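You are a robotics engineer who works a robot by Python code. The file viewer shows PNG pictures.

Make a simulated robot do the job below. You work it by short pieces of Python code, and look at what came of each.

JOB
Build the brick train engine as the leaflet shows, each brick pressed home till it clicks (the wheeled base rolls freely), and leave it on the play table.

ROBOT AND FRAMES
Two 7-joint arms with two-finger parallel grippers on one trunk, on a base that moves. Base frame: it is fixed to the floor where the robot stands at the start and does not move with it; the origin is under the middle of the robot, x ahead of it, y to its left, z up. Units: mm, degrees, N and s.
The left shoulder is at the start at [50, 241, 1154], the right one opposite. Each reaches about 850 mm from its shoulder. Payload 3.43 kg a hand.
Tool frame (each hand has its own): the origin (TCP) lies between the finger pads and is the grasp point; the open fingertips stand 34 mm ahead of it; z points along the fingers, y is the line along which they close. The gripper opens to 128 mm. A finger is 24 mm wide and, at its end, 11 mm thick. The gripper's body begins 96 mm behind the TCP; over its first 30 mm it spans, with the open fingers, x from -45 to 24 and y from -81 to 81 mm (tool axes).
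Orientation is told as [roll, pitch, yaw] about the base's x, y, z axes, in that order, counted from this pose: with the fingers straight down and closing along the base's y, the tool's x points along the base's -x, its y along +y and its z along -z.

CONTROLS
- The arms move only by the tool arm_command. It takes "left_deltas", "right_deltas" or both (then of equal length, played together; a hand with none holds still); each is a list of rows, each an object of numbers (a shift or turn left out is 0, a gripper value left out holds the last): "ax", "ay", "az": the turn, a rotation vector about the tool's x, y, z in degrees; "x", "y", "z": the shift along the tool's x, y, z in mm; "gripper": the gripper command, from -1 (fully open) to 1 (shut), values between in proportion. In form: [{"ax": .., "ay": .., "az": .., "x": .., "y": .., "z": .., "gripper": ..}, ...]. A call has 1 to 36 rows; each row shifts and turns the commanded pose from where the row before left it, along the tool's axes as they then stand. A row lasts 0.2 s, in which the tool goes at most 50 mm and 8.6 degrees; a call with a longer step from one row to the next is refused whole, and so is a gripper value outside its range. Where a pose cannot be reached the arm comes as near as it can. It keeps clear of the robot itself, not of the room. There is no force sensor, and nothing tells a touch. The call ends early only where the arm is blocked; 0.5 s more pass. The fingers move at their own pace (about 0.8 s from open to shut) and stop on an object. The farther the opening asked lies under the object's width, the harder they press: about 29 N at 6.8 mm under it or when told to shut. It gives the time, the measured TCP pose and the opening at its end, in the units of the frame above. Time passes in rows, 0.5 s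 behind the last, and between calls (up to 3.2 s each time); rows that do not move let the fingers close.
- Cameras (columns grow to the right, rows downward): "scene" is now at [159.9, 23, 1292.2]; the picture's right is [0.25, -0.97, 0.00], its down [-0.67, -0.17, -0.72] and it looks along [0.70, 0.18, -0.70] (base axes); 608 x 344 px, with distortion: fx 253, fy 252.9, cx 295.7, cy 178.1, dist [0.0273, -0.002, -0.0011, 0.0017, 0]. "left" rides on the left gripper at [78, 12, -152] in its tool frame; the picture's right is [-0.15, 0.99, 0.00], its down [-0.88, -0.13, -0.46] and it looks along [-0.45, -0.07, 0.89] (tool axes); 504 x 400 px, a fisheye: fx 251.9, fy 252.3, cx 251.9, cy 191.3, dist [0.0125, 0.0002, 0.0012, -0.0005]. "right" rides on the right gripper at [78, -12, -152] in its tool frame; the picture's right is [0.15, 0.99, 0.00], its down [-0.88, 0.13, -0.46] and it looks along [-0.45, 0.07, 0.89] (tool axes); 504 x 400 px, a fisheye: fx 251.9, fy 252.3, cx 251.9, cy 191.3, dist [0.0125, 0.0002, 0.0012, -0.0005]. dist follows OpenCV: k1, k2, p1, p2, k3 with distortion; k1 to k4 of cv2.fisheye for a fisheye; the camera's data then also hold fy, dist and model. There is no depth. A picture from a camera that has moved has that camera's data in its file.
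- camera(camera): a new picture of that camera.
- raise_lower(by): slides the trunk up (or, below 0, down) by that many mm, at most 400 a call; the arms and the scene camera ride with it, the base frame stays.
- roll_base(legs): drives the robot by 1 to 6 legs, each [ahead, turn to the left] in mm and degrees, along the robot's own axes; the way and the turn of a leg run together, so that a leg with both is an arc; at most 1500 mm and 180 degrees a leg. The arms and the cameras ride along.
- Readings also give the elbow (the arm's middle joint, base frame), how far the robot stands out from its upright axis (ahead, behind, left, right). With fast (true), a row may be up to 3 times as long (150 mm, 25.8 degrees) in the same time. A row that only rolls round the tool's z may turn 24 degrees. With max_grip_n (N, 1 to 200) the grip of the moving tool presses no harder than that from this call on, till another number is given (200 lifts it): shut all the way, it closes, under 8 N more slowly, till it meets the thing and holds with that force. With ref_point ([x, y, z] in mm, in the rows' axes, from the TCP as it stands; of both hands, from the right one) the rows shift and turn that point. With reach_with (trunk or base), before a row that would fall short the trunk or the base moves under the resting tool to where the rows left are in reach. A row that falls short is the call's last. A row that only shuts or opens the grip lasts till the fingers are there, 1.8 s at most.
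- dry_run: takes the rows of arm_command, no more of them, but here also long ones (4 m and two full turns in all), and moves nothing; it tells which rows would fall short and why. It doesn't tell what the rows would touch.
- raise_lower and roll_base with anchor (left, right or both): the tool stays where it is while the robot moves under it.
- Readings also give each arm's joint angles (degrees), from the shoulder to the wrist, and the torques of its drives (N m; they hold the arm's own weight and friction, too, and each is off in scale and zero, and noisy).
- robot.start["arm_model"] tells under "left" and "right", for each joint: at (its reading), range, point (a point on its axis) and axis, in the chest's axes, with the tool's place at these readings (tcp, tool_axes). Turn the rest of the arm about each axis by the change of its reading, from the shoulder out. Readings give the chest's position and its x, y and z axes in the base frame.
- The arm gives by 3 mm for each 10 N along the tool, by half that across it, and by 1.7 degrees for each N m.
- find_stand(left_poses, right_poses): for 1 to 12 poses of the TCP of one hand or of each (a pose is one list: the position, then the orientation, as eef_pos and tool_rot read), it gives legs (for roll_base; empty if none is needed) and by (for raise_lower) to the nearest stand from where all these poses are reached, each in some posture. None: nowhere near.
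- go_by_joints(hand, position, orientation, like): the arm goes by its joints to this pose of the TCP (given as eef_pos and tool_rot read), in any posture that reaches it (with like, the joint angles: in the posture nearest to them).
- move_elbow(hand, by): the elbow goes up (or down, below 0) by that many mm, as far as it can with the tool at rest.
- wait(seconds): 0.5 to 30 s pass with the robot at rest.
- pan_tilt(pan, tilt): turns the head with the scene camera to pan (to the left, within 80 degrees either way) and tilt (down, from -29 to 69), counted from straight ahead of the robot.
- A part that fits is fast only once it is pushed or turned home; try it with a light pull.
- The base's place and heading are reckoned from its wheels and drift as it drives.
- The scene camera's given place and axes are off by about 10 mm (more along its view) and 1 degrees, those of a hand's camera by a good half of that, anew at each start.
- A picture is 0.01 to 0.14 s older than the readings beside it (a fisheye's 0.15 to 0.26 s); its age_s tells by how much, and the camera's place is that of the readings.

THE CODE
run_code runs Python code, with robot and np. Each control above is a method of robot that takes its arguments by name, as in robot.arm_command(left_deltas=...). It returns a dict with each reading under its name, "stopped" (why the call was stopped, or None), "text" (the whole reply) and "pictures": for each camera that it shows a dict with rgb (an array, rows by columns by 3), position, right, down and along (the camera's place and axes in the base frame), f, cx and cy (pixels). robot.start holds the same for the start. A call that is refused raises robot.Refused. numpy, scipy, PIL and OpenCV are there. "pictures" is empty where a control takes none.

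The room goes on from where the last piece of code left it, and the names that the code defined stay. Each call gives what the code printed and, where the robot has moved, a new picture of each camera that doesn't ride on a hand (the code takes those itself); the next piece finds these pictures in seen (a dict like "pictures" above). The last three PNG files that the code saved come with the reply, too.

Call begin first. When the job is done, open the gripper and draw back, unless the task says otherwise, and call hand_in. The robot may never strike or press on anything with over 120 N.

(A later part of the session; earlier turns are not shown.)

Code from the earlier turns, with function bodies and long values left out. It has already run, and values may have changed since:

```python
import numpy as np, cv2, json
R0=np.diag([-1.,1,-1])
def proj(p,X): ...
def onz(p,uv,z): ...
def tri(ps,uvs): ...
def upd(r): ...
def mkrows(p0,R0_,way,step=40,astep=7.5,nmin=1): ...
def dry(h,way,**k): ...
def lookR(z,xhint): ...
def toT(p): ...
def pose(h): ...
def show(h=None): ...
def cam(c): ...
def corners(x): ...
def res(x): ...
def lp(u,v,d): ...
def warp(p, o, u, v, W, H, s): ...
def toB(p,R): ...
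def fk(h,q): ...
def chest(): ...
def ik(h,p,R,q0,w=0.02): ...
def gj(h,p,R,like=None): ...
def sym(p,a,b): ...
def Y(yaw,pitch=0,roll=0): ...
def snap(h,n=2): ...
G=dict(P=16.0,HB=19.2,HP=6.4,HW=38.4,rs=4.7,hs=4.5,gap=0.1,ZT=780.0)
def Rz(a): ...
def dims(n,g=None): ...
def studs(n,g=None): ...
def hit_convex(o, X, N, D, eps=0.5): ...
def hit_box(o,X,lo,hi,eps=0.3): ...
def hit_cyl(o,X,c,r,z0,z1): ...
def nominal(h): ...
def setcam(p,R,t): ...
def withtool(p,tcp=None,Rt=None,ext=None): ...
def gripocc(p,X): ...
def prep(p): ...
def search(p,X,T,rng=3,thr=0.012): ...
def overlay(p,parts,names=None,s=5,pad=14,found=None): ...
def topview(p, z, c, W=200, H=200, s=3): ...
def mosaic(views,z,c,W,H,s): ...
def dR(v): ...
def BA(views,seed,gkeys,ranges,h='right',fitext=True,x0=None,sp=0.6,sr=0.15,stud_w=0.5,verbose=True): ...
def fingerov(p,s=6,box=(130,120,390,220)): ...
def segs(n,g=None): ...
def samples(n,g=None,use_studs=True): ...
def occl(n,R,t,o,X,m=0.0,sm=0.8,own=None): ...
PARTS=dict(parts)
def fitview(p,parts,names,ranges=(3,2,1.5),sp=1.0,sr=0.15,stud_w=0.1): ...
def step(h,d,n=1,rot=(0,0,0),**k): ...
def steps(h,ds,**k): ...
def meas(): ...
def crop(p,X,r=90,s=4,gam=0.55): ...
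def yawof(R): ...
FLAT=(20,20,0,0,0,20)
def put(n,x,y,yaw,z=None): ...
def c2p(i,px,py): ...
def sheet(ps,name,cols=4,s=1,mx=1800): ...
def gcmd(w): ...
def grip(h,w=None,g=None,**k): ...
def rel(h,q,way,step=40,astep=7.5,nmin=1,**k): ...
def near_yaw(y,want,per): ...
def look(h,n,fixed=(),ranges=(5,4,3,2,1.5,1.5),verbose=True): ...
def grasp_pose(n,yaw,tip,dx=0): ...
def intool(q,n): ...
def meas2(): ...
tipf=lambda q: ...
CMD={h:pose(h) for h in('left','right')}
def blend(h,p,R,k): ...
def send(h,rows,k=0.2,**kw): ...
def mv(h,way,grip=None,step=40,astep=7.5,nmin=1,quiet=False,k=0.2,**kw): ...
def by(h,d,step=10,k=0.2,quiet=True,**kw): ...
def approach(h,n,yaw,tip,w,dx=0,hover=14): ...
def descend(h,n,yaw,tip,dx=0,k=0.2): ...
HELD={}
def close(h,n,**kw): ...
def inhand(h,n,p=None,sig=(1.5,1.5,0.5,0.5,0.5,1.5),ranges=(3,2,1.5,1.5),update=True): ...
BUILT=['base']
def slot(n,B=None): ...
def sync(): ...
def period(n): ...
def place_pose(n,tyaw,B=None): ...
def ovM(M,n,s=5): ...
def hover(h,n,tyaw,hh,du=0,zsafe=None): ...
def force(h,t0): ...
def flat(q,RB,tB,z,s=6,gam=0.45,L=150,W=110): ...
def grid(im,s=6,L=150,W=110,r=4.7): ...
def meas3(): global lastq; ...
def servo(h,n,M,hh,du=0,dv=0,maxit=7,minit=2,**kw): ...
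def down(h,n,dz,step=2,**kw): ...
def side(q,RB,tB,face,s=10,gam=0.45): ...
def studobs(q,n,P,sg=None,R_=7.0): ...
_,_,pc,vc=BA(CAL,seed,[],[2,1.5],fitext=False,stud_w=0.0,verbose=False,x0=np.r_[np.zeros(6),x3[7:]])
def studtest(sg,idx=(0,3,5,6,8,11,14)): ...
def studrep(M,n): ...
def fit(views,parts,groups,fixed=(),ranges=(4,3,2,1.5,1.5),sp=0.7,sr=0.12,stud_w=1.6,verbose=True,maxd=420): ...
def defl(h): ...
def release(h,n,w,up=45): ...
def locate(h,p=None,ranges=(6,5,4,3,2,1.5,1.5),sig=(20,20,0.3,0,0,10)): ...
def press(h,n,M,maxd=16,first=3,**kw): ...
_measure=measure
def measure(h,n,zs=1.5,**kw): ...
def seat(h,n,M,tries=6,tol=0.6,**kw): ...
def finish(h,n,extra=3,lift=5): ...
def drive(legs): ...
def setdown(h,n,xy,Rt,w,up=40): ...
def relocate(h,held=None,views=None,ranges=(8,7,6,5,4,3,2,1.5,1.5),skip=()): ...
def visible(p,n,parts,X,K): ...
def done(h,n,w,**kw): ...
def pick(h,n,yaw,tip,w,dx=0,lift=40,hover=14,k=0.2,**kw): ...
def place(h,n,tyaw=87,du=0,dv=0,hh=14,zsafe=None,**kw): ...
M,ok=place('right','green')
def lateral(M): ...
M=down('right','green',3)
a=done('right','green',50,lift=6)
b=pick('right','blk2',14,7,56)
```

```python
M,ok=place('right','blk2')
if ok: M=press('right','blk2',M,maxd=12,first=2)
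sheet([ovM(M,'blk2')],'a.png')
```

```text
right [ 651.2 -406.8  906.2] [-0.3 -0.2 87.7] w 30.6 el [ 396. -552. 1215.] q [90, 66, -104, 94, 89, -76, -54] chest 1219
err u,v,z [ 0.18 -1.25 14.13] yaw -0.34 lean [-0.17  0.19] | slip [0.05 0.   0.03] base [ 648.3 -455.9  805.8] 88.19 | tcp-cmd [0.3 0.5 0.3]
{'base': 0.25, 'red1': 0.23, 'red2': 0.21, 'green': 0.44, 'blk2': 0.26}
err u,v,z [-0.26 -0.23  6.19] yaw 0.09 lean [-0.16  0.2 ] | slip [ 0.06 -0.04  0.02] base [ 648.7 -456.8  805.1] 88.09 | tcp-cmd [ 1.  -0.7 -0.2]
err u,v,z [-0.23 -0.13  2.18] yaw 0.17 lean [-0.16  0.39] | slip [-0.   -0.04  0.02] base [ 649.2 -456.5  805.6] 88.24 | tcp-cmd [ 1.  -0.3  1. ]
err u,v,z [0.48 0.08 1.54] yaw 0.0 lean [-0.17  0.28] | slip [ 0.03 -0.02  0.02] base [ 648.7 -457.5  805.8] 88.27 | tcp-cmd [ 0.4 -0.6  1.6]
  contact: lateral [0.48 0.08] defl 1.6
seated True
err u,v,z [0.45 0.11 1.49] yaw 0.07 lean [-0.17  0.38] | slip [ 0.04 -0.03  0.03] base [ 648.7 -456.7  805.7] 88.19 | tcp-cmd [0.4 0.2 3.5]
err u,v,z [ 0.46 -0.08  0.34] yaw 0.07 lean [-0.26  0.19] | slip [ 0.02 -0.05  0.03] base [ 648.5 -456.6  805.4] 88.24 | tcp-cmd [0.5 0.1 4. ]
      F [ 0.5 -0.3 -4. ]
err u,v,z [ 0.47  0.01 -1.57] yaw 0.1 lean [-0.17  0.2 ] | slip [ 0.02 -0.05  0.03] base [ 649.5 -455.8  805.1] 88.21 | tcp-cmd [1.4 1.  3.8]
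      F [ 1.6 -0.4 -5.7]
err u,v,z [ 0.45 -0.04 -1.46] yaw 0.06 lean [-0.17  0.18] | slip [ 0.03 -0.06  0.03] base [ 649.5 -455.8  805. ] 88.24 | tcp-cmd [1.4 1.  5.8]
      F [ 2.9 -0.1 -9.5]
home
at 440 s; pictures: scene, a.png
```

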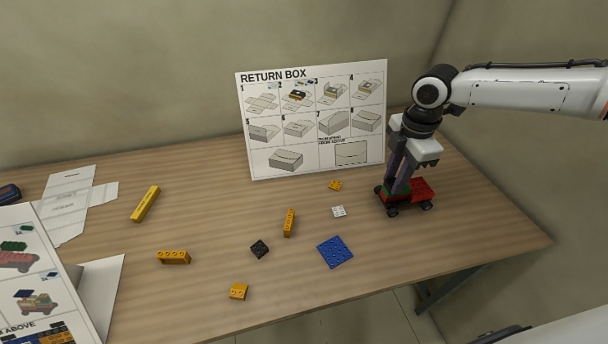

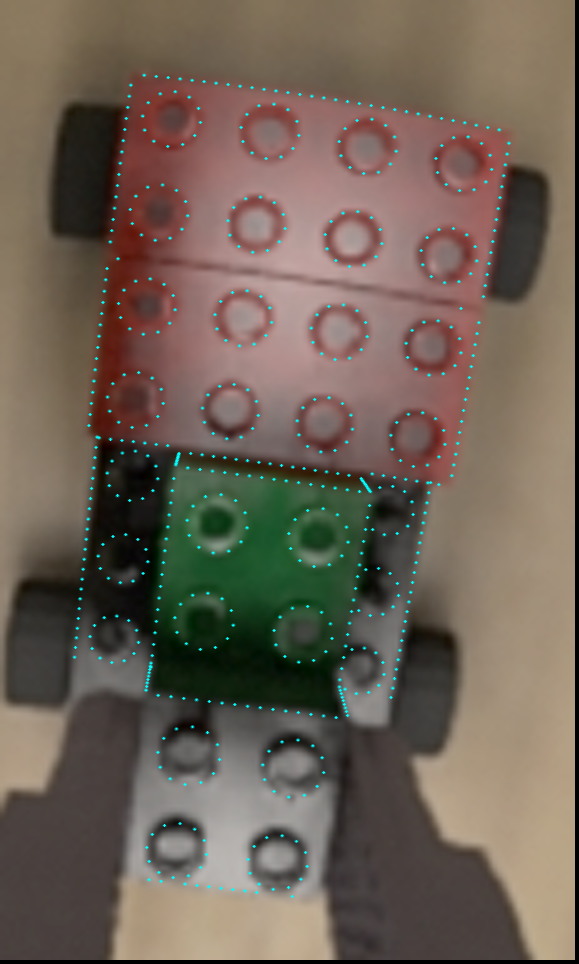

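```python
def done(h,n,w,extra=2,lift=4,re=8,up=45,**kw):
    M0=down(h,n,extra,**kw)
    by(h,(0,0,defl(h)[2]),step=3,k=0); M=measure(h,n,**kw)
    by(h,(0,0,lift),step=2,k=0); M2=measure(h,n,zs=5,tilt=2,ranges=(5,4,3,2,1.5,1.5),**kw)
    rise=M2['q']['tcp'][2]-M['q']['tcp'][2]; gap=M2['e'][2]-M['e'][2]; print('PULL TEST: hand rose',rise.round(1),'gap change',gap.round(1))
    by(h,(0,0,-lift),step=1.5,k=0); M3=down(h,n,re,**kw); by(h,(0,0,defl(h)[2]-0.5),step=3,k=0); M4=measure(h,n,**kw)
    if gap>1.6 or M4['e'][2]>M0['e'][2]+1.2: sheet([ovM(M2,n),ovM(M4,n)],'err.png'); raise RuntimeError('pull test not passed')
    release(h,n,w,up); q,P=locate(h); return overlay(q,P,BUILT,s=4)
a=done('right','blk2',50)
mv('right',([560,-100,920],Y(0)))
p=snap('right'); sheet([a,overlay(withtool(p),PARTS,['slope','blk1','win2','win1'],s=4,pad=30)],'a.png')
```

```text
err u,v,z [ 0.52  0.06 -1.65] yaw 0.09 lean [0.03 0.28] | slip [ 0.02 -0.04  0.03] base [ 649.7 -455.5  805.1] 88.1 | tcp-cmd [1.5 1.5 7.7]
err u,v,z [ 0.52  0.06 -1.58] yaw 0.08 lean [0.03 0.26] | slip [ 0.01 -0.04  0.03] base [ 648.5 -458.1  805.5] 88.1 | tcp-cmd [ 0.4 -1.   0.5]
err u,v,z [ 0.54  0.16 -1.94] yaw 0.09 lean [0.31 0.49] | slip [ 0.07 -0.06  0.03] base [ 647.7 -455.4  807.9] 88.17 | tcp-cmd [-0.3  1.  -1. ]
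PULL TEST: hand rose 2.5 gap change -0.4
err u,v,z [ 0.5  -0.01 -1.52] yaw 0.13 lean [0.02 0.18] | slip [ 0.03 -0.06  0.03] base [ 650.3 -454.8  805.8] 88.07 | tcp-cmd [2.3 2.2 8.9]
err u,v,z [-2.1  -0.02 -2.37] yaw 0.14 lean [0.01 0.09] | slip [-0.01 -0.06  0.02] base [ 649.2 -455.7  805.4] 88.06 | tcp-cmd [ 1.2 -1.3 -0.8]
  base [ 649.16 -457.32  805.49] [ 0.   0.  88.2] d [-0.03 -1.57 -0.11  0.    0.    0.14] med 0.27
right [560.2 -98.2 920.6] [-0.3 -0.  -0.2] w 50.5 el [ 518. -390. 1208.] q [88, 28, -100, 108, 85, -81, 87] chest 1219
at 453 s; pictures: scene, a.png
```

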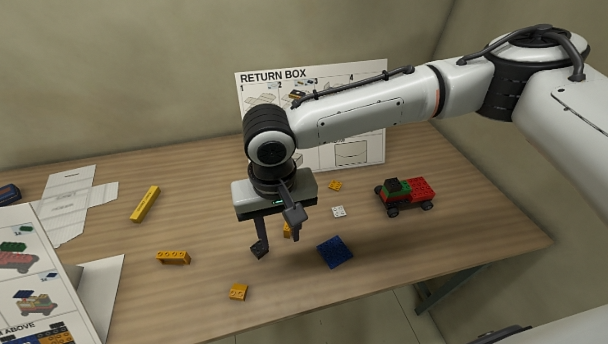

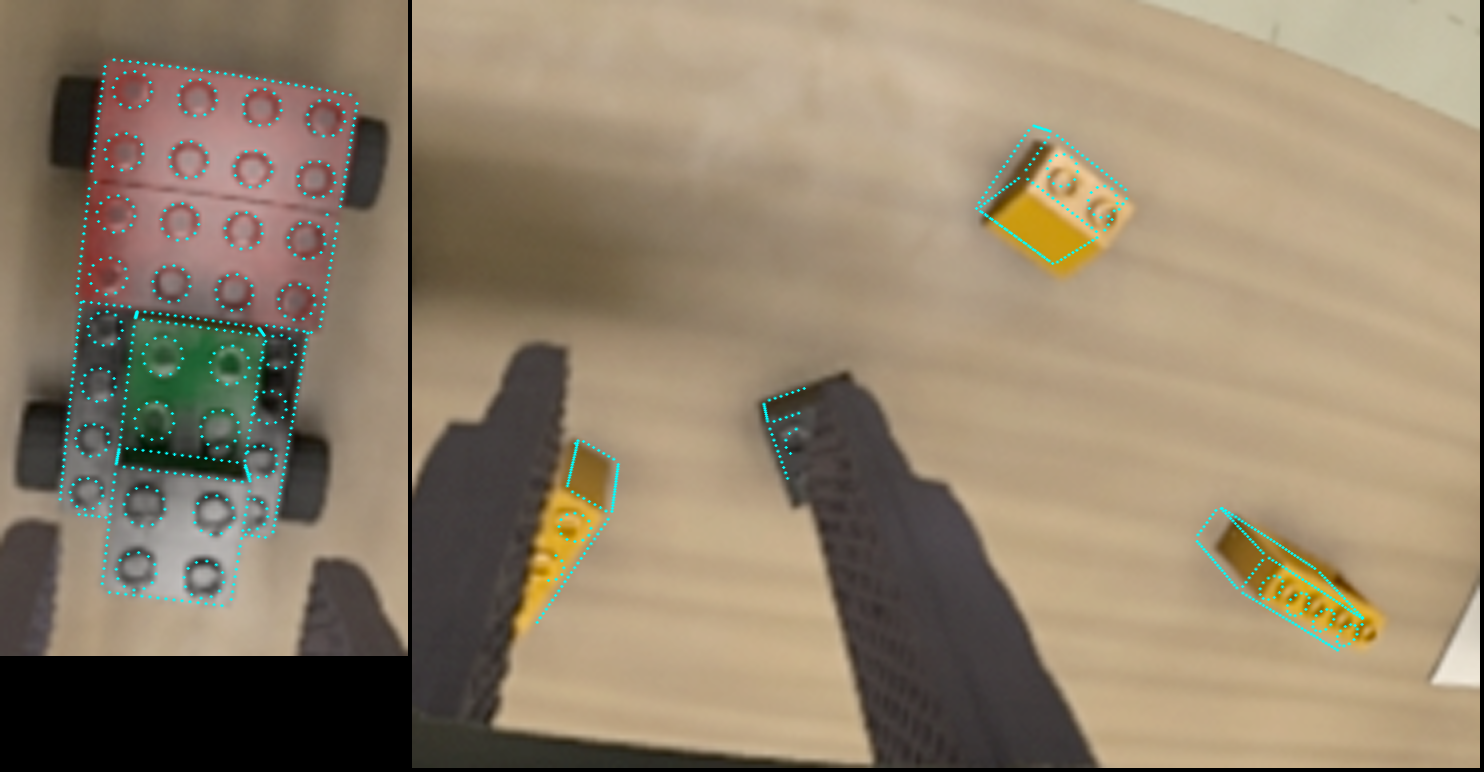

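```python
R_,t_=PARTS['slope']; put('slope',t_[0]+4,t_[1]+1,yawof(R_)); R_,t_=PARTS['win1']; put('win1',t_[0]+4,t_[1]+12,yawof(R_)+4)
P,vs=fit([p],PARTS,[(['slope'],FLAT),(['win1'],FLAT)],ranges=(6,5,4,3,2,1.5,1.5),maxd=480); PARTS.update(P)
a=overlay(vs[0],PARTS,['slope','win1'],s=3,pad=20)
mv('right',([540,-40,900],Y(80)))
b=pick('right','slope',156,6,56,dx=-1.5); sheet([a]+b,'a.png')
```

```text
slope [516.44   8.04 779.29] [  0.     0.   157.73] d [-0.16  1.57  0.    0.    0.    1.01] med 0.19
  win1 [624.83 142.87 779.29] [ 0.    0.   74.47] d [-4.17 -2.03  0.    0.    0.   -0.25] med 0.4
right [541.7 -40.2 900.3] [ 0.3  0.  80.3] w 50.5 el [ 535. -332. 1205.] q [89, 16, -104, 103, 86, -77, 12] chest 1217
right [516.5   6.9 851.3] [  0.    0.  157.9] w 56.7 el [ 536. -277. 1182.] q [84, 6, -108, 96, 82, -73, -60] chest 1218
  slope [517.27   7.61 779.29] [  0.     0.   158.33] d [ 0.83 -0.43  0.    0.    0.    0.6 ] med 0.38
  slope [517.21   8.55 779.29] [  0.     0.   158.64] d [-0.06  0.95  0.    0.    0.    0.31] med 0.35
in tool [ 0.48 -1.01 40.5 ] tool [516.4   7.7 819.8] [-1.000e-01  0.000e+00  1.584e+02] brick yaw 158.64 cmd [516.    8.1 819.4]
  slope [517.53   7.25 779.29] [  0.    0.  157.1] d [ 0.32 -1.3   0.    0.    0.   -1.54] med 0.45
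width 30.6 held [ 1.26  0.18 40.29] [ 0.1  0.  -1.3]
in hand [ 0.65  0.09 40.43] [ 0.09 -0.13 -1.11] w 30.5
at 464 s; pictures: scene, a.png
```

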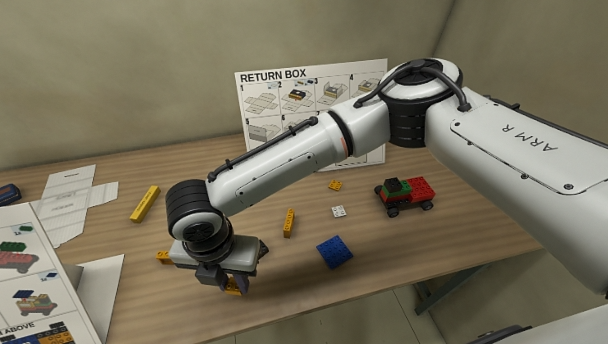

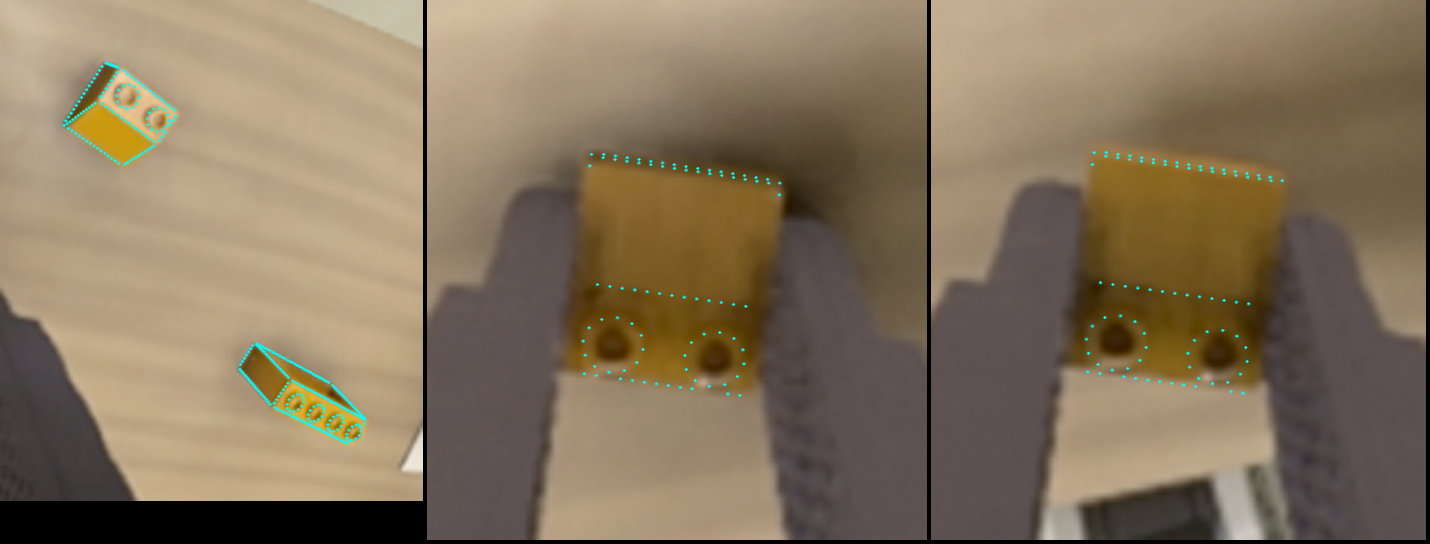

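```python
_samples=samples
def samples(n,g=None,use_studs=True):
    X,T,K=_samples(n,g)
    if n=='slope': m=X[:,0]>-14; X,T,K=X[m],T[m],K[m]
    return X,T,K
HELD['slope']=(R0@Rz(-0.1),np.array([1.0,0.05,40.4]))
q=inhand('right','slope',sig=(1.5,0.3,0.2,0.1,0.1,0.3))
a=overlay(q,PARTS,['slope'],pad=20,s=8)
n='slope'; g,Rt=place_pose(n,87); g=g+PARTS['base'][0]@np.array([-3,0,0]); p0=CMD['right'][0]
mv('right',[([*p0[:2],945],None),([*g[:2],945],Rt),(g+[0,0,29],Rt)])
HS=(0.4,0.2,0.2,0.1,0.1,0.2)
M=measure('right',n,ranges=(6,5,4,3,2,1.5,1.5),hsig=HS); print(fit.med); sheet([a,ovM(M,n)],'a.png')
```

```text
in hand [ 1.33 -0.07 40.4 ] [ 0.   -0.   -0.11] w 30.5
right [ 649.9 -444.8  918.3] [ 0.1 -0.2 88.4] w 30.5 el [ 379. -563. 1219.] q [90, 70, -102, 92, 90, -78, -61] chest 1223
err u,v,z [-4.82  0.09 28.21] yaw 0.1 lean [-0.29 -0.11] | slip [ 0.02  0.09 -0.  ] base [ 649.4 -457.1  805. ] 88.2 | tcp-cmd [ 0.1 -1.4 -1.1]
{'base': 0.19, 'red1': 0.25, 'red2': 0.17, 'green': 0.33, 'blk2': 0.36, 'slope': 0.27}
at 468 s; pictures: scene, a.png
```

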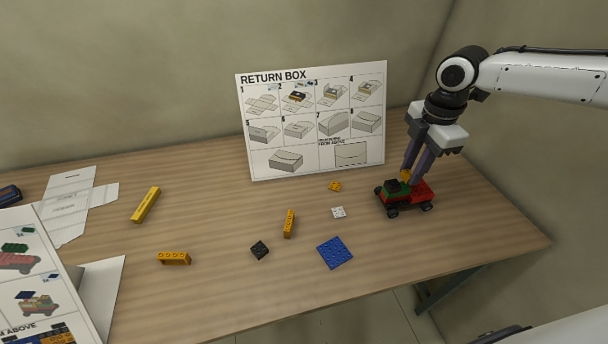

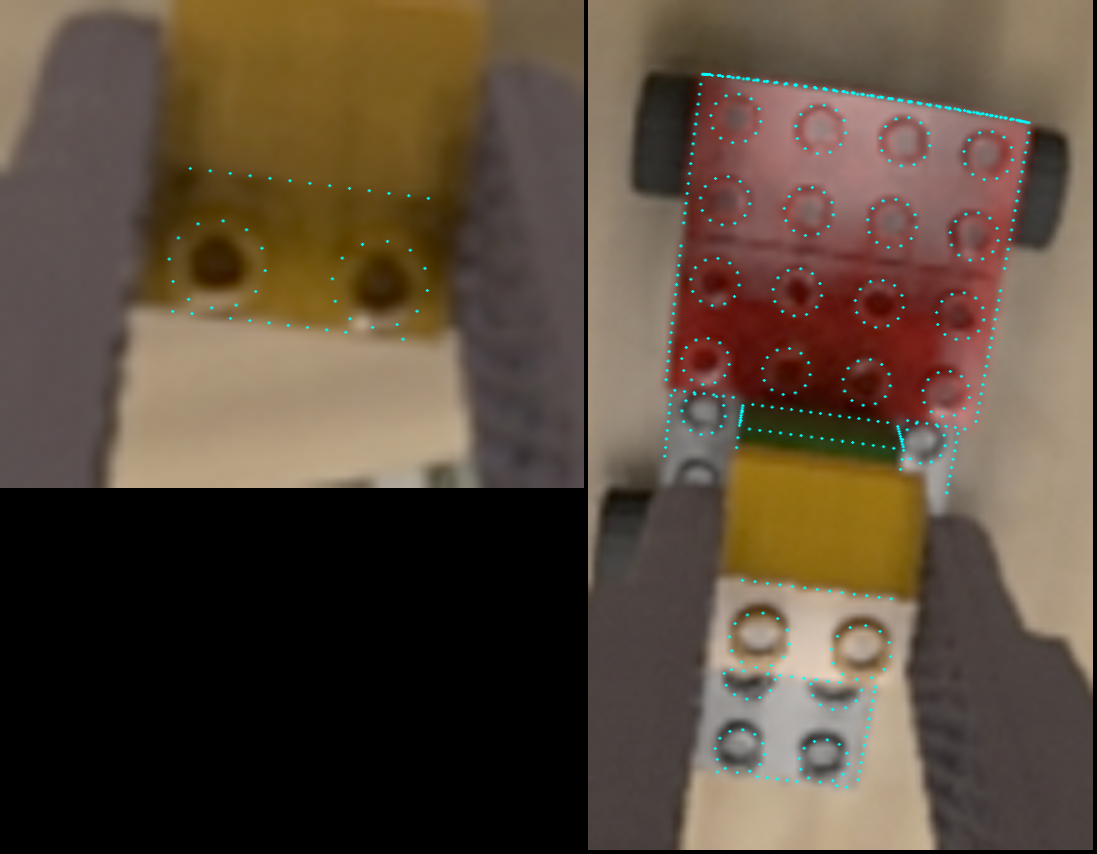

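```python
def measure(h,n,zs=1.5,ranges=None,**kw):
    M=_measure(h,n,zs=zs,ranges=(5,4,3,2,1.5,1.5),**kw); M['n']=n; return M
M=servo('right',n,M,7,du=-2.5,maxit=1,hsig=HS)
M=servo('right',n,M,5.5,du=-0.05,minit=1,hsig=HS)
M,ok=seat('right',n,M,hsig=HS,tol=0.7); print(ok)
if ok: M=press('right',n,M,maxd=11,first=2,hsig=HS)
sheet([ovM(M,n)],'a.png')
```

```text
err u,v,z [-1.79 -0.01  7.09] yaw 0.09 lean [-0.33 -0.09] | slip [0.03 0.09 0.01] base [ 649.8 -456.2  806. ] 88.31 | tcp-cmd [0.6 0.2 0. ]
err u,v,z [ 0.12 -0.57  5.38] yaw -0.44 lean [-0.21 -0.1 ] | slip [0.03 0.09 0.01] base [ 648.7 -455.3  805.6] 88.34 | tcp-cmd [ 0.1  1.3 -0.5]
err u,v,z [ 0.16 -0.56  5.3 ] yaw 0.02 lean [-0.21 -0.1 ] | slip [0.03 0.09 0.  ] base [ 648.7 -455.3  805.7] 88.37 | tcp-cmd [-0.   1.3 -0.6]
err u,v,z [ 0.44 -0.08  1.8 ] yaw 0.24 lean [-0.22 -0.08] | slip [0.05 0.08 0.02] base [ 647.8 -457.2  806.5] 88.06 | tcp-cmd [-1.3 -0.2  0.6]
err u,v,z [ 0.45 -0.07  1.78] yaw 0.24 lean [-0.22 -0.08] | slip [0.05 0.09 0.02] base [ 647.8 -457.2  806.5] 88.06 | tcp-cmd [-1.3 -0.2  1.6]
  contact: lateral [ 0.45 -0.07] defl 1.6
True
err u,v,z [ 0.45 -0.07  1.38] yaw 0.19 lean [-0.22  0.01] | slip [0.05 0.09 0.02] base [ 647.9 -456.7  806.6] 88.11 | tcp-cmd [-1.3  0.3  3.3]
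err u,v,z [ 0.47 -0.05  0.8 ] yaw 0.23 lean [-0.23  0.02] | slip [0.05 0.09 0.02] base [ 650.6 -456.3  806.4] 88.07 | tcp-cmd [1.4 0.7 4.5]
      F [ 3.3  0.2 -7.6]
err u,v,z [ 0.49 -0.06 -1.56] yaw 0.2 lean [-0.11  0.11] | slip [0.05 0.09 0.02] base [ 649.4 -456.8  807. ] 88.0 | tcp-cmd [0.2 0.3 4.8]
      F [ 0.4  0.4 -5.8]
err u,v,z [ 0.49 -0.06 -1.59] yaw 0.25 lean [-0.11  0.01] | slip [0.05 0.09 0.02] base [ 649.2 -457.1  807.1] 87.95 | tcp-cmd [ 0.1 -0.   6.8]
      F [ 0.8 -0.6 -7.6]
home
at 478 s; pictures: scene, a.png
```

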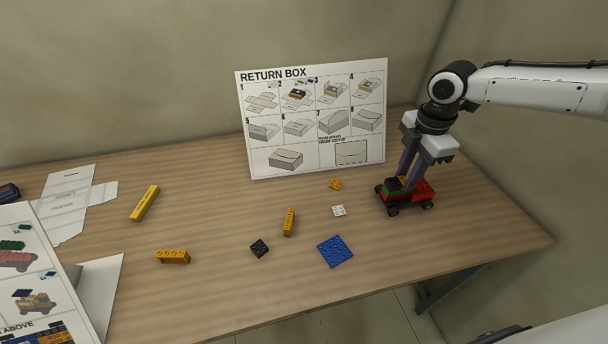

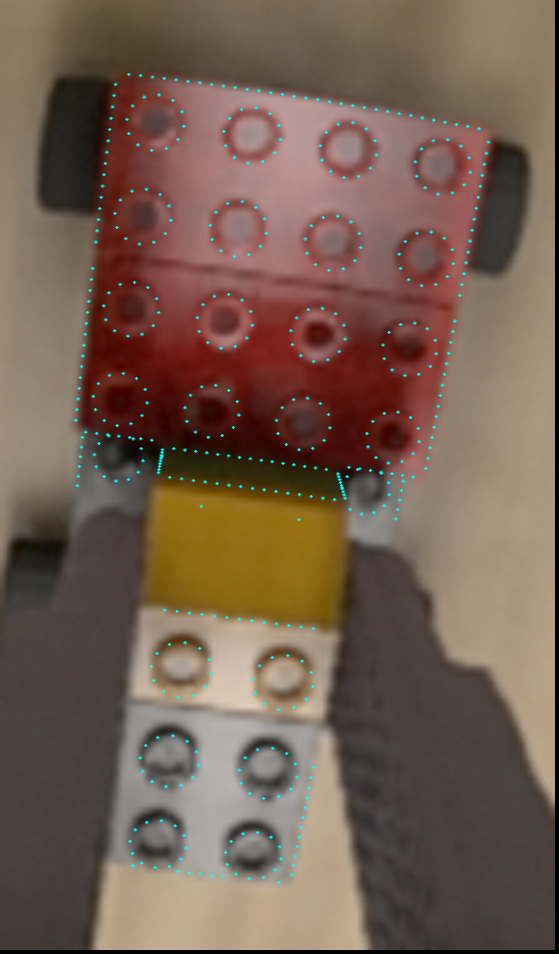

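```python
a=done('right','slope',50,hsig=HS)
b=pick('right','blk1',28,7,56); sheet([a]+b,'a.png')
```

```text
err u,v,z [ 0.45 -0.08 -1.48] yaw 0.25 lean [-0.21  0.01] | slip [0.05 0.09 0.02] base [ 649.3 -457.1  807. ] 87.96 | tcp-cmd [ 0.2 -0.1  8.8]
err u,v,z [ 0.5  -0.02 -1.76] yaw 0.21 lean [-0.11  0.01] | slip [0.06 0.09 0.02] base [ 648.8 -457.3  806.2] 88.09 | tcp-cmd [-0.4 -0.1 -1. ]
err u,v,z [ 0.52 -0.   -1.67] yaw 0.06 lean [-0.12  0.2 ] | slip [0.05 0.09 0.02] base [ 648.3 -457.5  808.5] 88.34 | tcp-cmd [-0.7 -0.6 -2.6]
PULL TEST: hand rose 2.4 gap change 0.1
err u,v,z [ 0.5  -0.02 -1.7 ] yaw 0.22 lean [-0.2  -0.09] | slip [0.05 0.09 0.02] base [ 647.9 -456.4  806.1] 88.08 | tcp-cmd [-1.2  0.6  6.9]
err u,v,z [ 0.51 -0.02 -1.58] yaw 0.22 lean [-0.2  -0.18] | slip [0.05 0.09 0.02] base [ 647.8 -457.   806.7] 88.08 | tcp-cmd [-1.3  0.1  1.2]
  base [ 649.24 -458.33  805.58] [ 0.    0.   87.97] d [ 1.46 -1.34 -0.02  0.    0.   -0.11] med 0.5
right [600.3 -46.6 849.3] [-0.2  0.1 28.1] w 56.3 el [ 532. -332. 1166.] q [82, 16, -103, 89, 82, -75, 53] chest 1211
  blk1 [601.38 -49.48 779.29] [ 0.    0.   28.34] d [ 1.38 -1.19  0.    0.    0.    0.45] med 0.12
  blk1 [600.64 -49.69 779.29] [ 0.    0.   28.01] d [-0.74 -0.21  0.    0.    0.   -0.32] med 0.2
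in tool [ 0.97 -0.19 41.4 ] tool [601.3 -48.9 820.7] [-2.00e-01 -1.00e-02  2.81e+01] brick yaw 28.01 cmd [601.4 -49.4 820.4]
  blk1 [600.54 -49.48 779.29] [ 0.    0.   28.03] d [-0.1   0.21  0.    0.    0.    0.02] med 0.17
width 30.4 held [ 1.02  0.12 41.71] [ 0.2   0.01 -0.07]
in hand [ 1.07  0.11 41.69] [ 0.21  0.14 -0.23] w 30.4
at 496 s; pictures: scene, a.png
```

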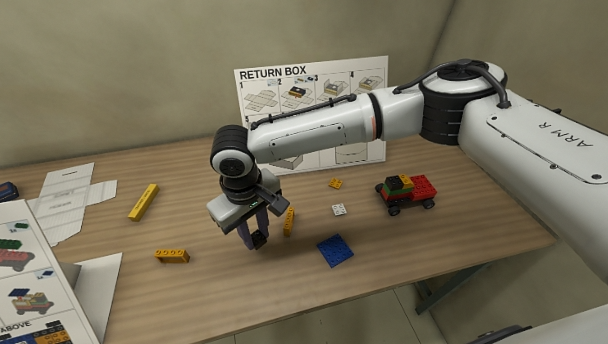

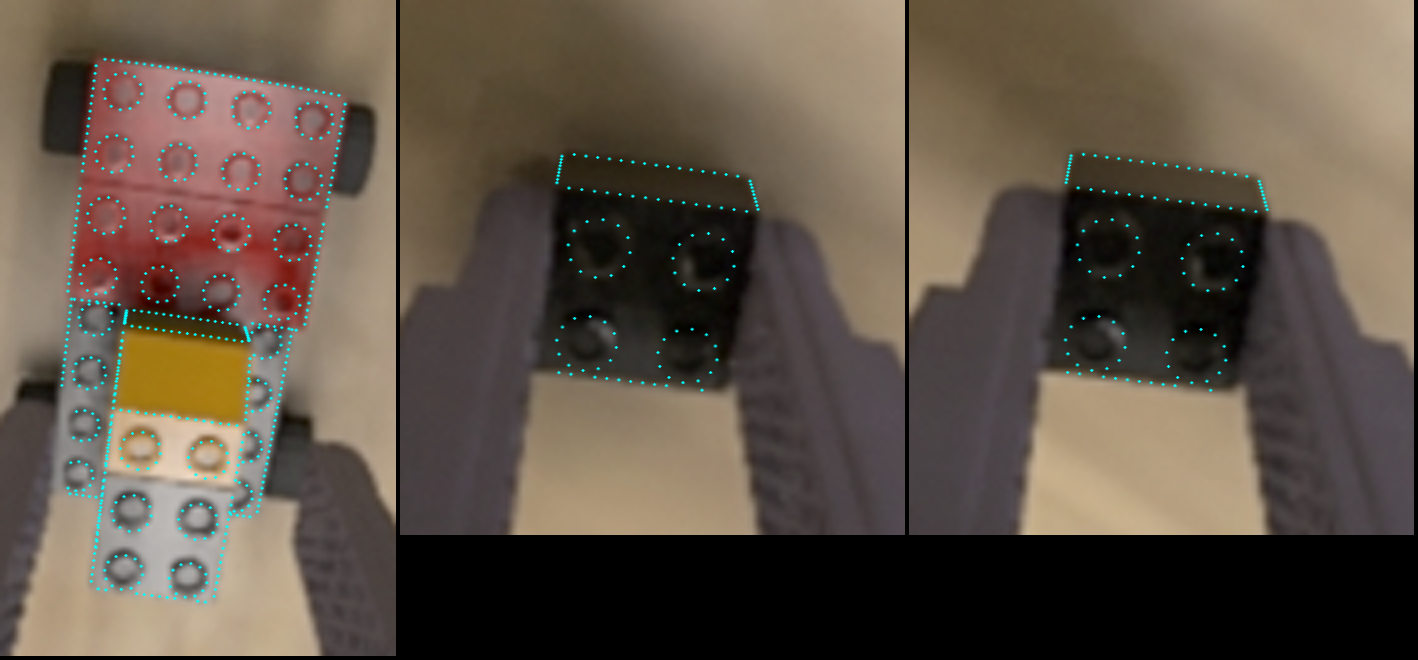

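```python
BIAS=np.array([0.4,0,-1.2])
def measure(h,n,zs=1.5,ranges=None,**kw):
    M=_measure(h,n,zs=zs,ranges=(5,4,3,2,1.5,1.5),**kw); M['n']=n; M['e']=M['e']-BIAS; M['ew']=M['ew']-M['P']['base'][0]@BIAS; return M
n='blk1'
M,ok=place('right',n,hsig=HS)
if ok: M=press('right',n,M,maxd=11,first=2,hsig=HS)
sheet([ovM(M,n)],'a.png')
```

```text
right [ 651.6 -409.4  924.8] [-0.1 -0.3 88. ] w 30.4 el [ 390. -556. 1208.] q [90, 67, -98, 95, 89, -81, -55] chest 1214
err u,v,z [-1.49 -0.41 13.92] yaw -0.29 lean [-0.13  0.07] | slip [0.07 0.12 0.01] base [ 649.6 -456.6  805.6] 88.05 | tcp-cmd [0.8 0.1 0.1]
{'base': 0.26, 'red1': 0.21, 'red2': 0.22, 'green': 0.62, 'slope': 0.42, 'blk1': 0.34}
err u,v,z [ 0.82 -0.5   3.72] yaw 0.19 lean [-0.22  0.  ] | slip [0.07 0.1  0.03] base [ 648.4 -457.8  805.4] 88.06 | tcp-cmd [ 0.2 -0.8 -1.2]
err u,v,z [-0.19 -0.28  5.12] yaw 0.14 lean [-0.23  0.09] | slip [0.04 0.11 0.01] base [ 648.8 -457.7  805.5] 88.01 | tcp-cmd [ 0.6 -1.  -0.3]
err u,v,z [0.42 0.25 1.22] yaw 0.19 lean [-0.24 -0.  ] | slip [0.06 0.08 0.02] base [ 649.8 -457.4  805.6] 87.97 | tcp-cmd [ 1.2 -0.1  0.8]
err u,v,z [0.46 0.28 0.85] yaw 0.16 lean [-0.14 -0.1 ] | slip [0.08 0.11 0.02] base [ 649.8 -457.4  805.9] 87.9 | tcp-cmd [1.4 0.1 1.7]
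  contact: lateral [0.06 0.28] defl 1.7
seated True
err u,v,z [0.53 0.18 0.52] yaw 0.14 lean [-0.15  0.  ] | slip [0.03 0.03 0.01] base [ 649.9 -457.5  805.9] 87.93 | tcp-cmd [1.4 0.1 3.3]
err u,v,z [ 0.54  0.21 -1.44] yaw 0.15 lean [-0.13  0.08] | slip [ 0.03  0.11 -0.  ] base [ 649.8 -457.2  806.2] 88.02 | tcp-cmd [1.1 0.3 3.7]
      F [ 0.8 -0.1 -3.2]
err u,v,z [ 0.45  0.32 -2.04] yaw 0.1 lean [-0.13  0.06] | slip [0.06 0.13 0.01] base [ 648.1 -457.7  805.2] 87.96 | tcp-cmd [-0.6 -0.2  4.1]
      F [ 1.6  0.1 -5. ]
err u,v,z [ 0.5   0.31 -2.02] yaw 0.12 lean [-0.04  0.07] | slip [0.05 0.11 0.01] base [ 648.3 -456.5  806.1] 87.94 | tcp-cmd [-0.5  1.1  7. ]
      F [ 0.8  0.2 -7.2]
home
at 508 s; pictures: scene, a.png
```

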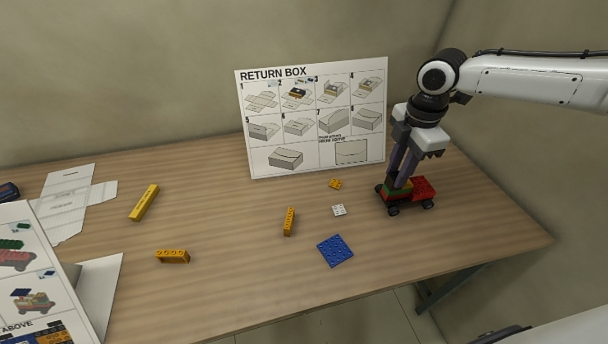

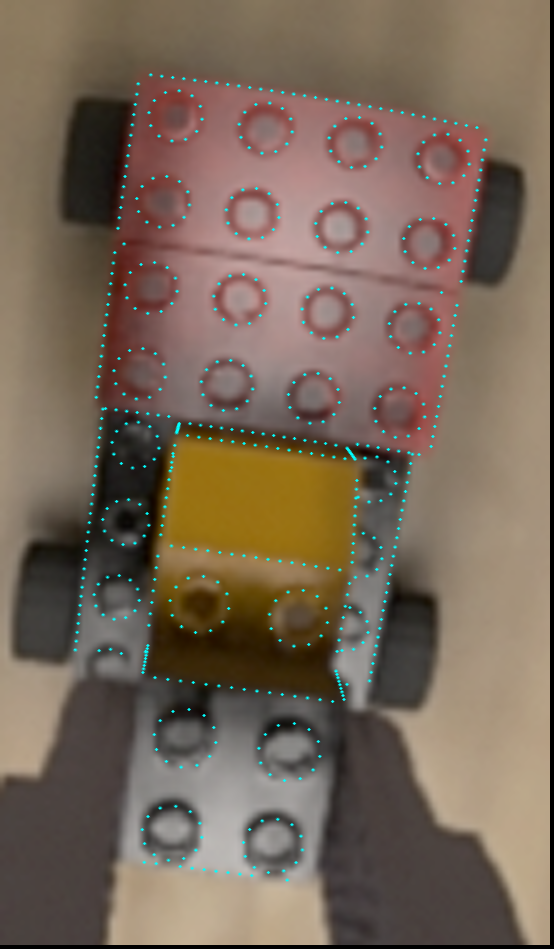

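```python
a=done('right','blk1',50,hsig=HS)
HB=18.8; G['HW']=37.9
SLOT=dict(red1=(-16,0,0,90),red2=(-48,0,0,90),red3=(32,0,0,0),green=(32,0,HB,0),blk2=(48,0,2*HB,0),slope=(16,0,2*HB,0),blk1=(48,0,3*HB,0),oplate=(48,0,4*HB,0),win2=(-32,-24,HB,0),win1=(-32,24,HB,0),blue=(-32,0,3*HB,0),white=(-32,0,3*HB+6.3,0))
BIAS=np.array([0.3,0,-0.6]); sync()
q=approach('right','oplate',48,1.2,52)
g,Rt=grasp_pose('oplate',48,5); mv('right',(g,Rt),step=10); q=look('right','oplate')
q=descend('right','oplate',48,1.2,k=0); print(defl('right').round(1)); sheet([a,overlay(q,PARTS,['oplate'],pad=40)],'a.png')
```

```text
err u,v,z [ 0.48  0.29 -1.94] yaw 0.1 lean [-0.04  0.07] | slip [0.03 0.11 0.01] base [ 648.2 -456.3  806. ] 87.96 | tcp-cmd [-0.5  1.3  9. ]
err u,v,z [ 0.45  0.32 -2.16] yaw 0.17 lean [-0.03 -0.02] | slip [0.07 0.11 0.02] base [ 648.4 -459.4  805.4] 88.0 | tcp-cmd [-0.3 -1.8 -0.8]
err u,v,z [ 0.67  0.6  -2.65] yaw 0.15 lean [0.4  0.38] | slip [0.06 0.1  0.02] base [ 649.9 -457.4  808.3] 88.12 | tcp-cmd [ 1.2 -0.4 -1.9]
PULL TEST: hand rose 2.9 gap change -0.5
err u,v,z [ 0.5   0.22 -2.06] yaw 0.03 lean [ 0.05 -0.09] | slip [0.04 0.12 0.01] base [ 648.6 -456.3  806.6] 88.33 | tcp-cmd [-0.2  1.3  8.5]
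err u,v,z [ 0.49  0.18 -2.08] yaw 0.01 lean [ 0.05 -0.11] | slip [0.05 0.11 0.01] base [ 649.1 -457.1  806.6] 88.35 | tcp-cmd [0.4 0.5 0.4]
  base [ 649.85 -458.78  805.53] [ 0.    0.   88.35] d [ 0.71 -1.65 -0.07  0.    0.   -0.01] med 0.29
right [ 748.4 -297.3  837.5] [-0.1 -0.3 47.6] w 51.6 el [ 495. -441. 1160.] q [81, 38, -100, 65, 90, -73, -14] chest 1204
  oplate [ 746.5  -298.28  779.29] [  0.     0.   -42.85] d [ 0.57 -0.74  0.    0.    0.   -0.33] med 0.14
right [ 748.5 -299.2  818. ] [-0.1 -0.2 47.3] w 51.6 el [ 498. -431. 1157.] q [78, 36, -100, 62, 89, -70, -15] chest 1213
  oplate [ 746.37 -299.56  779.29] [  0.     0.   -42.56] d [-0.14 -1.28  0.    0.    0.    0.29] med 0.16
  oplate [ 745.72 -299.02  779.29] [  0.     0.   -42.74] d [-0.65  0.53  0.    0.    0.   -0.18] med 0.18
in tool [ 0.05  0.96 35.33] tool [ 746.3 -299.7  814.6] [-0.1 -0.2 47.3] brick yaw -42.74 cmd [ 746.4 -299.6  814.5]
[-0.  -0.1  0.3]
at 524 s; pictures: scene, a.png
```

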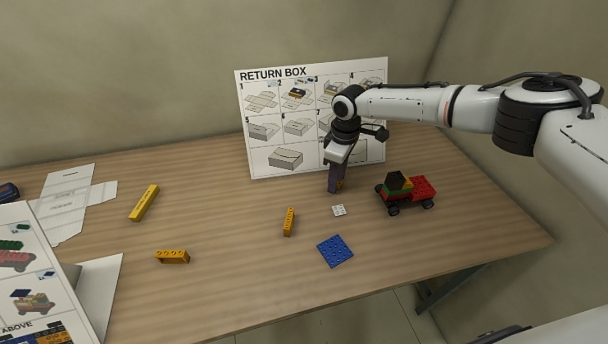

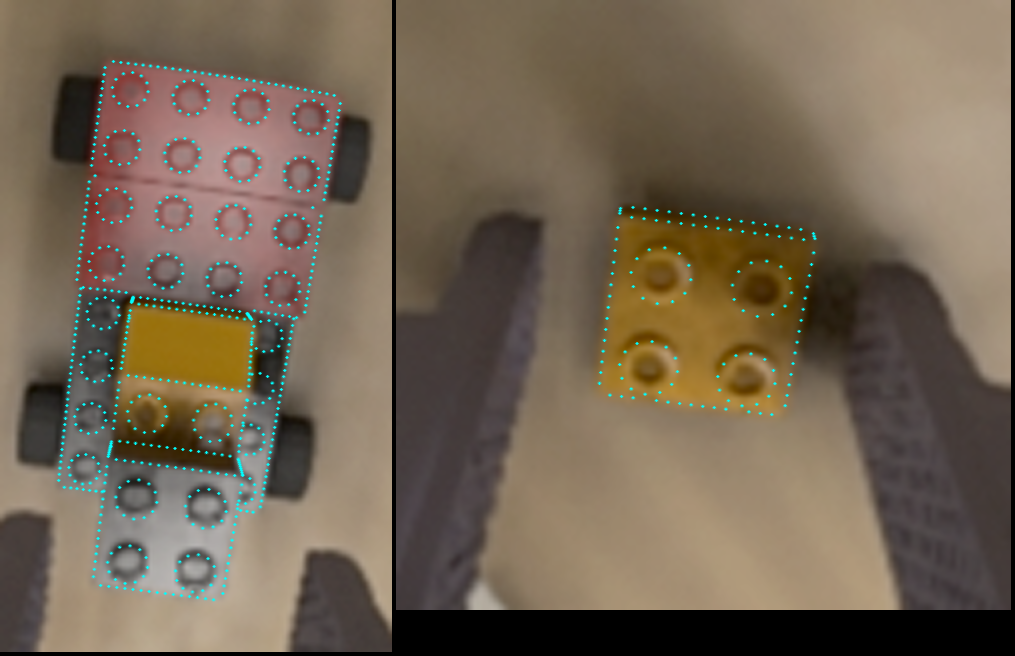

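```python
n='oplate'
q=close('right',n); a=overlay(q,PARTS,[n],pad=30)
by('right',(0,0,40),step=15); q=inhand('right',n); b=overlay(q,PARTS,[n],pad=30)
M,ok=place('right',n,hsig=HS); sheet([a,b,ovM(M,n)],'a.png')
```

```text
oplate [ 746.24 -299.51  779.29] [  0.     0.   -42.68] d [ 0.52 -0.48  0.    0.    0.    0.06] med 0.21
width 30.7 held [ 0.12  0.12 35.57] [ -0.2    0.1  -89.98]
in hand [ 0.1   0.1  35.58] [ -0.21   0.11 -90.09] w 30.7
right [ 650.8 -412.1  935.9] [ 0.  -0.3 88.2] w 30.7 el [ 388. -554. 1209.] q [91, 68, -98, 95, 90, -82, -56] chest 1212
err u,v,z [-3.35  1.06 13.  ] yaw -0.23 lean [-0.13 -0.16] | slip [-0.01 -0.1  -0.01] base [ 649.3 -456.   806.3] 88.94 | tcp-cmd [-1.9 -0.3 -0.2]
{'base': 0.2, 'red1': 0.21, 'red2': 0.16, 'green': 0.81, 'slope': 0.39, 'blk1': 0.56, 'oplate': 0.25}
err u,v,z [ 0.5  -0.1   6.45] yaw 0.34 lean [-0.04 -0.17] | slip [ 0.   -0.07 -0.  ] base [ 649.4 -458.   806. ] 88.37 | tcp-cmd [-1.3 -2.2  0.7]
err u,v,z [ 1.32 -0.62  5.4 ] yaw 0.29 lean [-0.06 -0.06] | slip [ 0.01 -0.06 -0.  ] base [ 650.7 -456.2  806.5] 88.32 | tcp-cmd [0.6 0.4 5.1]
  contact: lateral [ 1.01 -0.63] defl 5.1
err u,v,z [ 0.37 -0.21  7.72] yaw 0.32 lean [-0.07 -0.1 ] | slip [-0.   -0.07 -0.01] base [ 649.7 -457.8  807. ] 88.39 | tcp-cmd [-0.5 -1.3  0.8]
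err u,v,z [ 0.09 -0.86  5.39] yaw 0.31 lean [-0.15 -0.08] | slip [ 0.   -0.06 -0.  ] base [ 650.5 -456.6  805.8] 88.3 | tcp-cmd [ 1.1 -0.5  2.3]
  contact: lateral [-0.21 -0.86] defl 2.3
err u,v,z [ 0.37 -0.07  7.73] yaw -0.24 lean [-0.15 -0.17] | slip [-0.01 -0.07 -0.01] base [ 651.2 -456.2  805.4] 88.44 | tcp-cmd [ 1.6 -0.1 -0.1]
err u,v,z [-0.22  0.24  4.08] yaw -0.16 lean [-0.11  0.  ] | slip [-0.   -0.07 -0.01] base [ 650.3 -455.3  806.4] 88.16 | tcp-cmd [0.5 0.4 2.2]
  contact: lateral [-0.52  0.24] defl 2.2
seated True
at 538 s; pictures: scene, a.png
```

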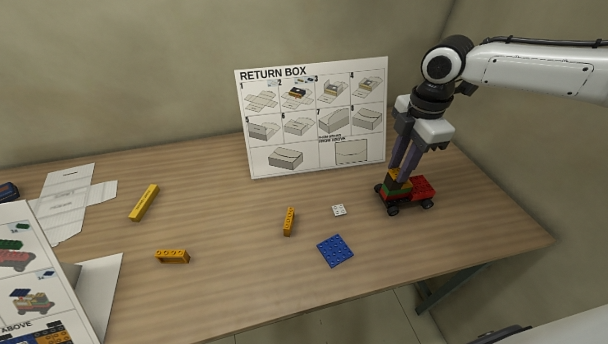

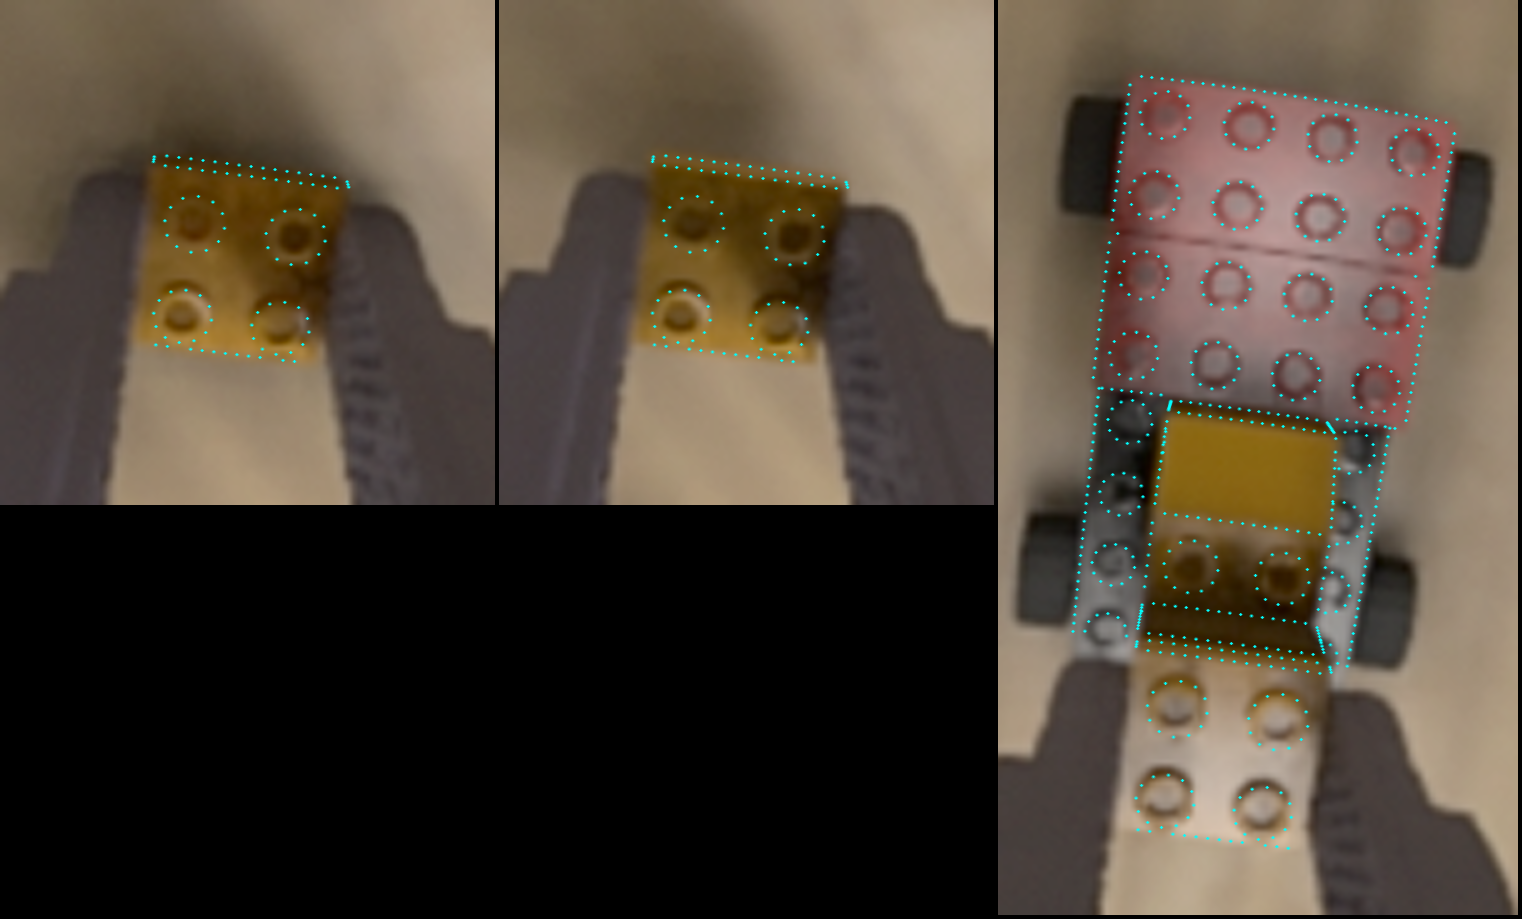

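```python
BIAS=np.array([-0.2,0.2,1.3])
M=press('right',n,M,maxd=10,first=2,hsig=HS); sheet([ovM(M,n)],'a.png')
```

```text
err u,v,z [-0.2   0.14  3.56] yaw -0.14 lean [-0.11  0.  ] | slip [-0.01 -0.07 -0.01] base [ 650.  -455.2  806.7] 88.14 | tcp-cmd [0.3 0.6 4. ]
err u,v,z [-0.18  0.1   3.18] yaw -0.14 lean [-0.11 -0.11] | slip [-0.   -0.06 -0.01] base [ 650.  -455.6  806.7] 88.14 | tcp-cmd [0.4 0.2 5.6]
      F [ 1.3 -0.3 -4.7]
err u,v,z [-0.14  0.14  0.8 ] yaw -0.12 lean [-0.08  0.11] | slip [-0.   -0.07 -0.01] base [ 649.  -455.7  805.7] 88.13 | tcp-cmd [-0.7  0.1  4.3]
      F [ 0.8 -0.2 -5.3]
err u,v,z [-0.14  0.14  0.75] yaw -0.13 lean [-0.09  0.1 ] | slip [-0.   -0.06 -0.01] base [ 649.1 -455.3  805.8] 88.13 | tcp-cmd [-0.7  0.5  6.3]
      F [ 1.6 -0.5 -8.2]
home
at 541 s; pictures: scene, a.png
```

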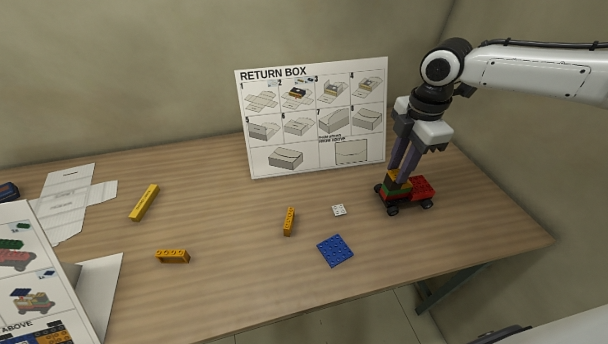

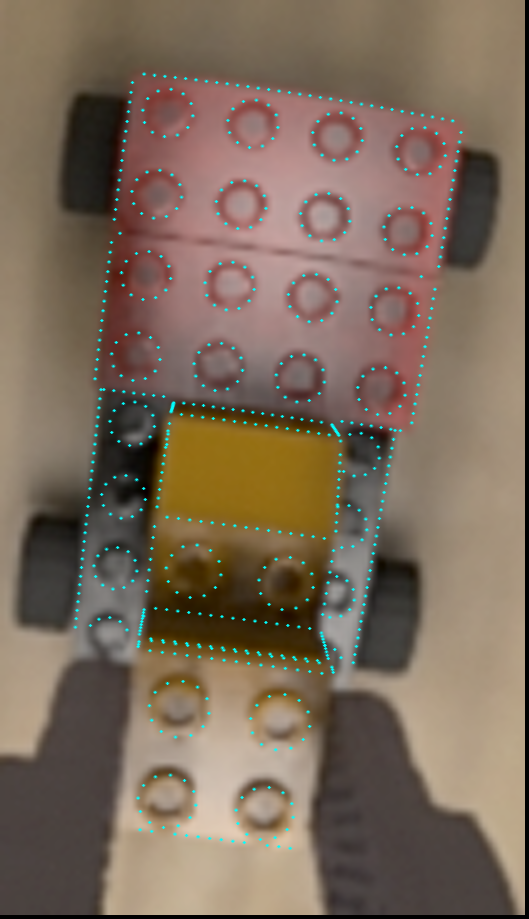

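```python
a=done('right','oplate',50,hsig=HS,lift=3.5)
HB=19.1; G['HW']=38.3
SLOT=dict(red1=(-16,0,0,90),red2=(-48,0,0,90),red3=(32,0,0,0),green=(32,0,HB,0),blk2=(48,0,2*HB,0),slope=(16,0,2*HB,0),blk1=(48,0,3*HB,0),oplate=(48,0,4*HB,0),win2=(-32,-24,HB,0),win1=(-32,24,HB,0),blue=(-32,0,3*HB,0),white=(-32,0,3*HB+6.3,0)); sync()
Rw2,tw2=pc['win2']; ims=[]
for sgn in(1,-1):
    sc=[sgn*(Rw2.T@(v['position']-tw2))[1]/np.linalg.norm(v['position']-tw2)**1.5*(not gripocc(v,tw2[None]+[0,0,20])[0]) for v in vc]
    for i in np.argsort(sc)[::-1][:2]:
        ims.append(warp(vc[i],tw2+Rw2@np.array([sgn*42,sgn*8,50]),-sgn*Rw2[:,0],[0,0,-1],84,60,6)); print(i,(Rw2.T@(vc[i]['position']-tw2)).round())
sheet(ims+[a],'a.png',cols=2)
```

```text
err u,v,z [-0.16  0.14  0.97] yaw -0.11 lean [-0.1   0.11] | slip [-0.   -0.06 -0.01] base [ 650.2 -453.8  806.5] 88.12 | tcp-cmd [0.5 2.  9.2]
err u,v,z [-0.16  0.16  0.92] yaw -0.11 lean [-0.09  0.09] | slip [-0.01 -0.07 -0.01] base [ 651.2 -457.   806.3] 88.11 | tcp-cmd [ 1.4 -1.2 -0.2]
err u,v,z [-0.02  0.23  0.47] yaw -0.1 lean [0.09 0.14] | slip [-0.01 -0.06 -0.01] base [ 650.4 -456.   808.7] 88.11 | tcp-cmd [ 1.1 -0.3 -1.6]
PULL TEST: hand rose 2.1 gap change -0.4
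err u,v,z [-0.17  0.15  0.97] yaw -0.09 lean [-0.1  0.1] | slip [ 0.   -0.06 -0.  ] base [ 650.6 -455.2  806.5] 88.1 | tcp-cmd [0.9 0.6 8. ]
err u,v,z [-0.18  0.05  0.99] yaw -0.11 lean [-0.09  0.02] | slip [-0.   -0.07 -0.01] base [ 650.7 -455.9  806.3] 88.12 | tcp-cmd [ 1.1 -0.2  0.4]
  base [ 649.17 -455.8   805.66] [ 0.    0.   88.15] d [-1.53  0.12  0.06  0.    0.    0.04] med 0.3
15 [  43. -147.  249.]
2 [ -23. -183.  262.]
5 [ -38. -230.  224.]
16 [ 100. -231.  255.]
at 551 s; pictures: scene, a.png
```

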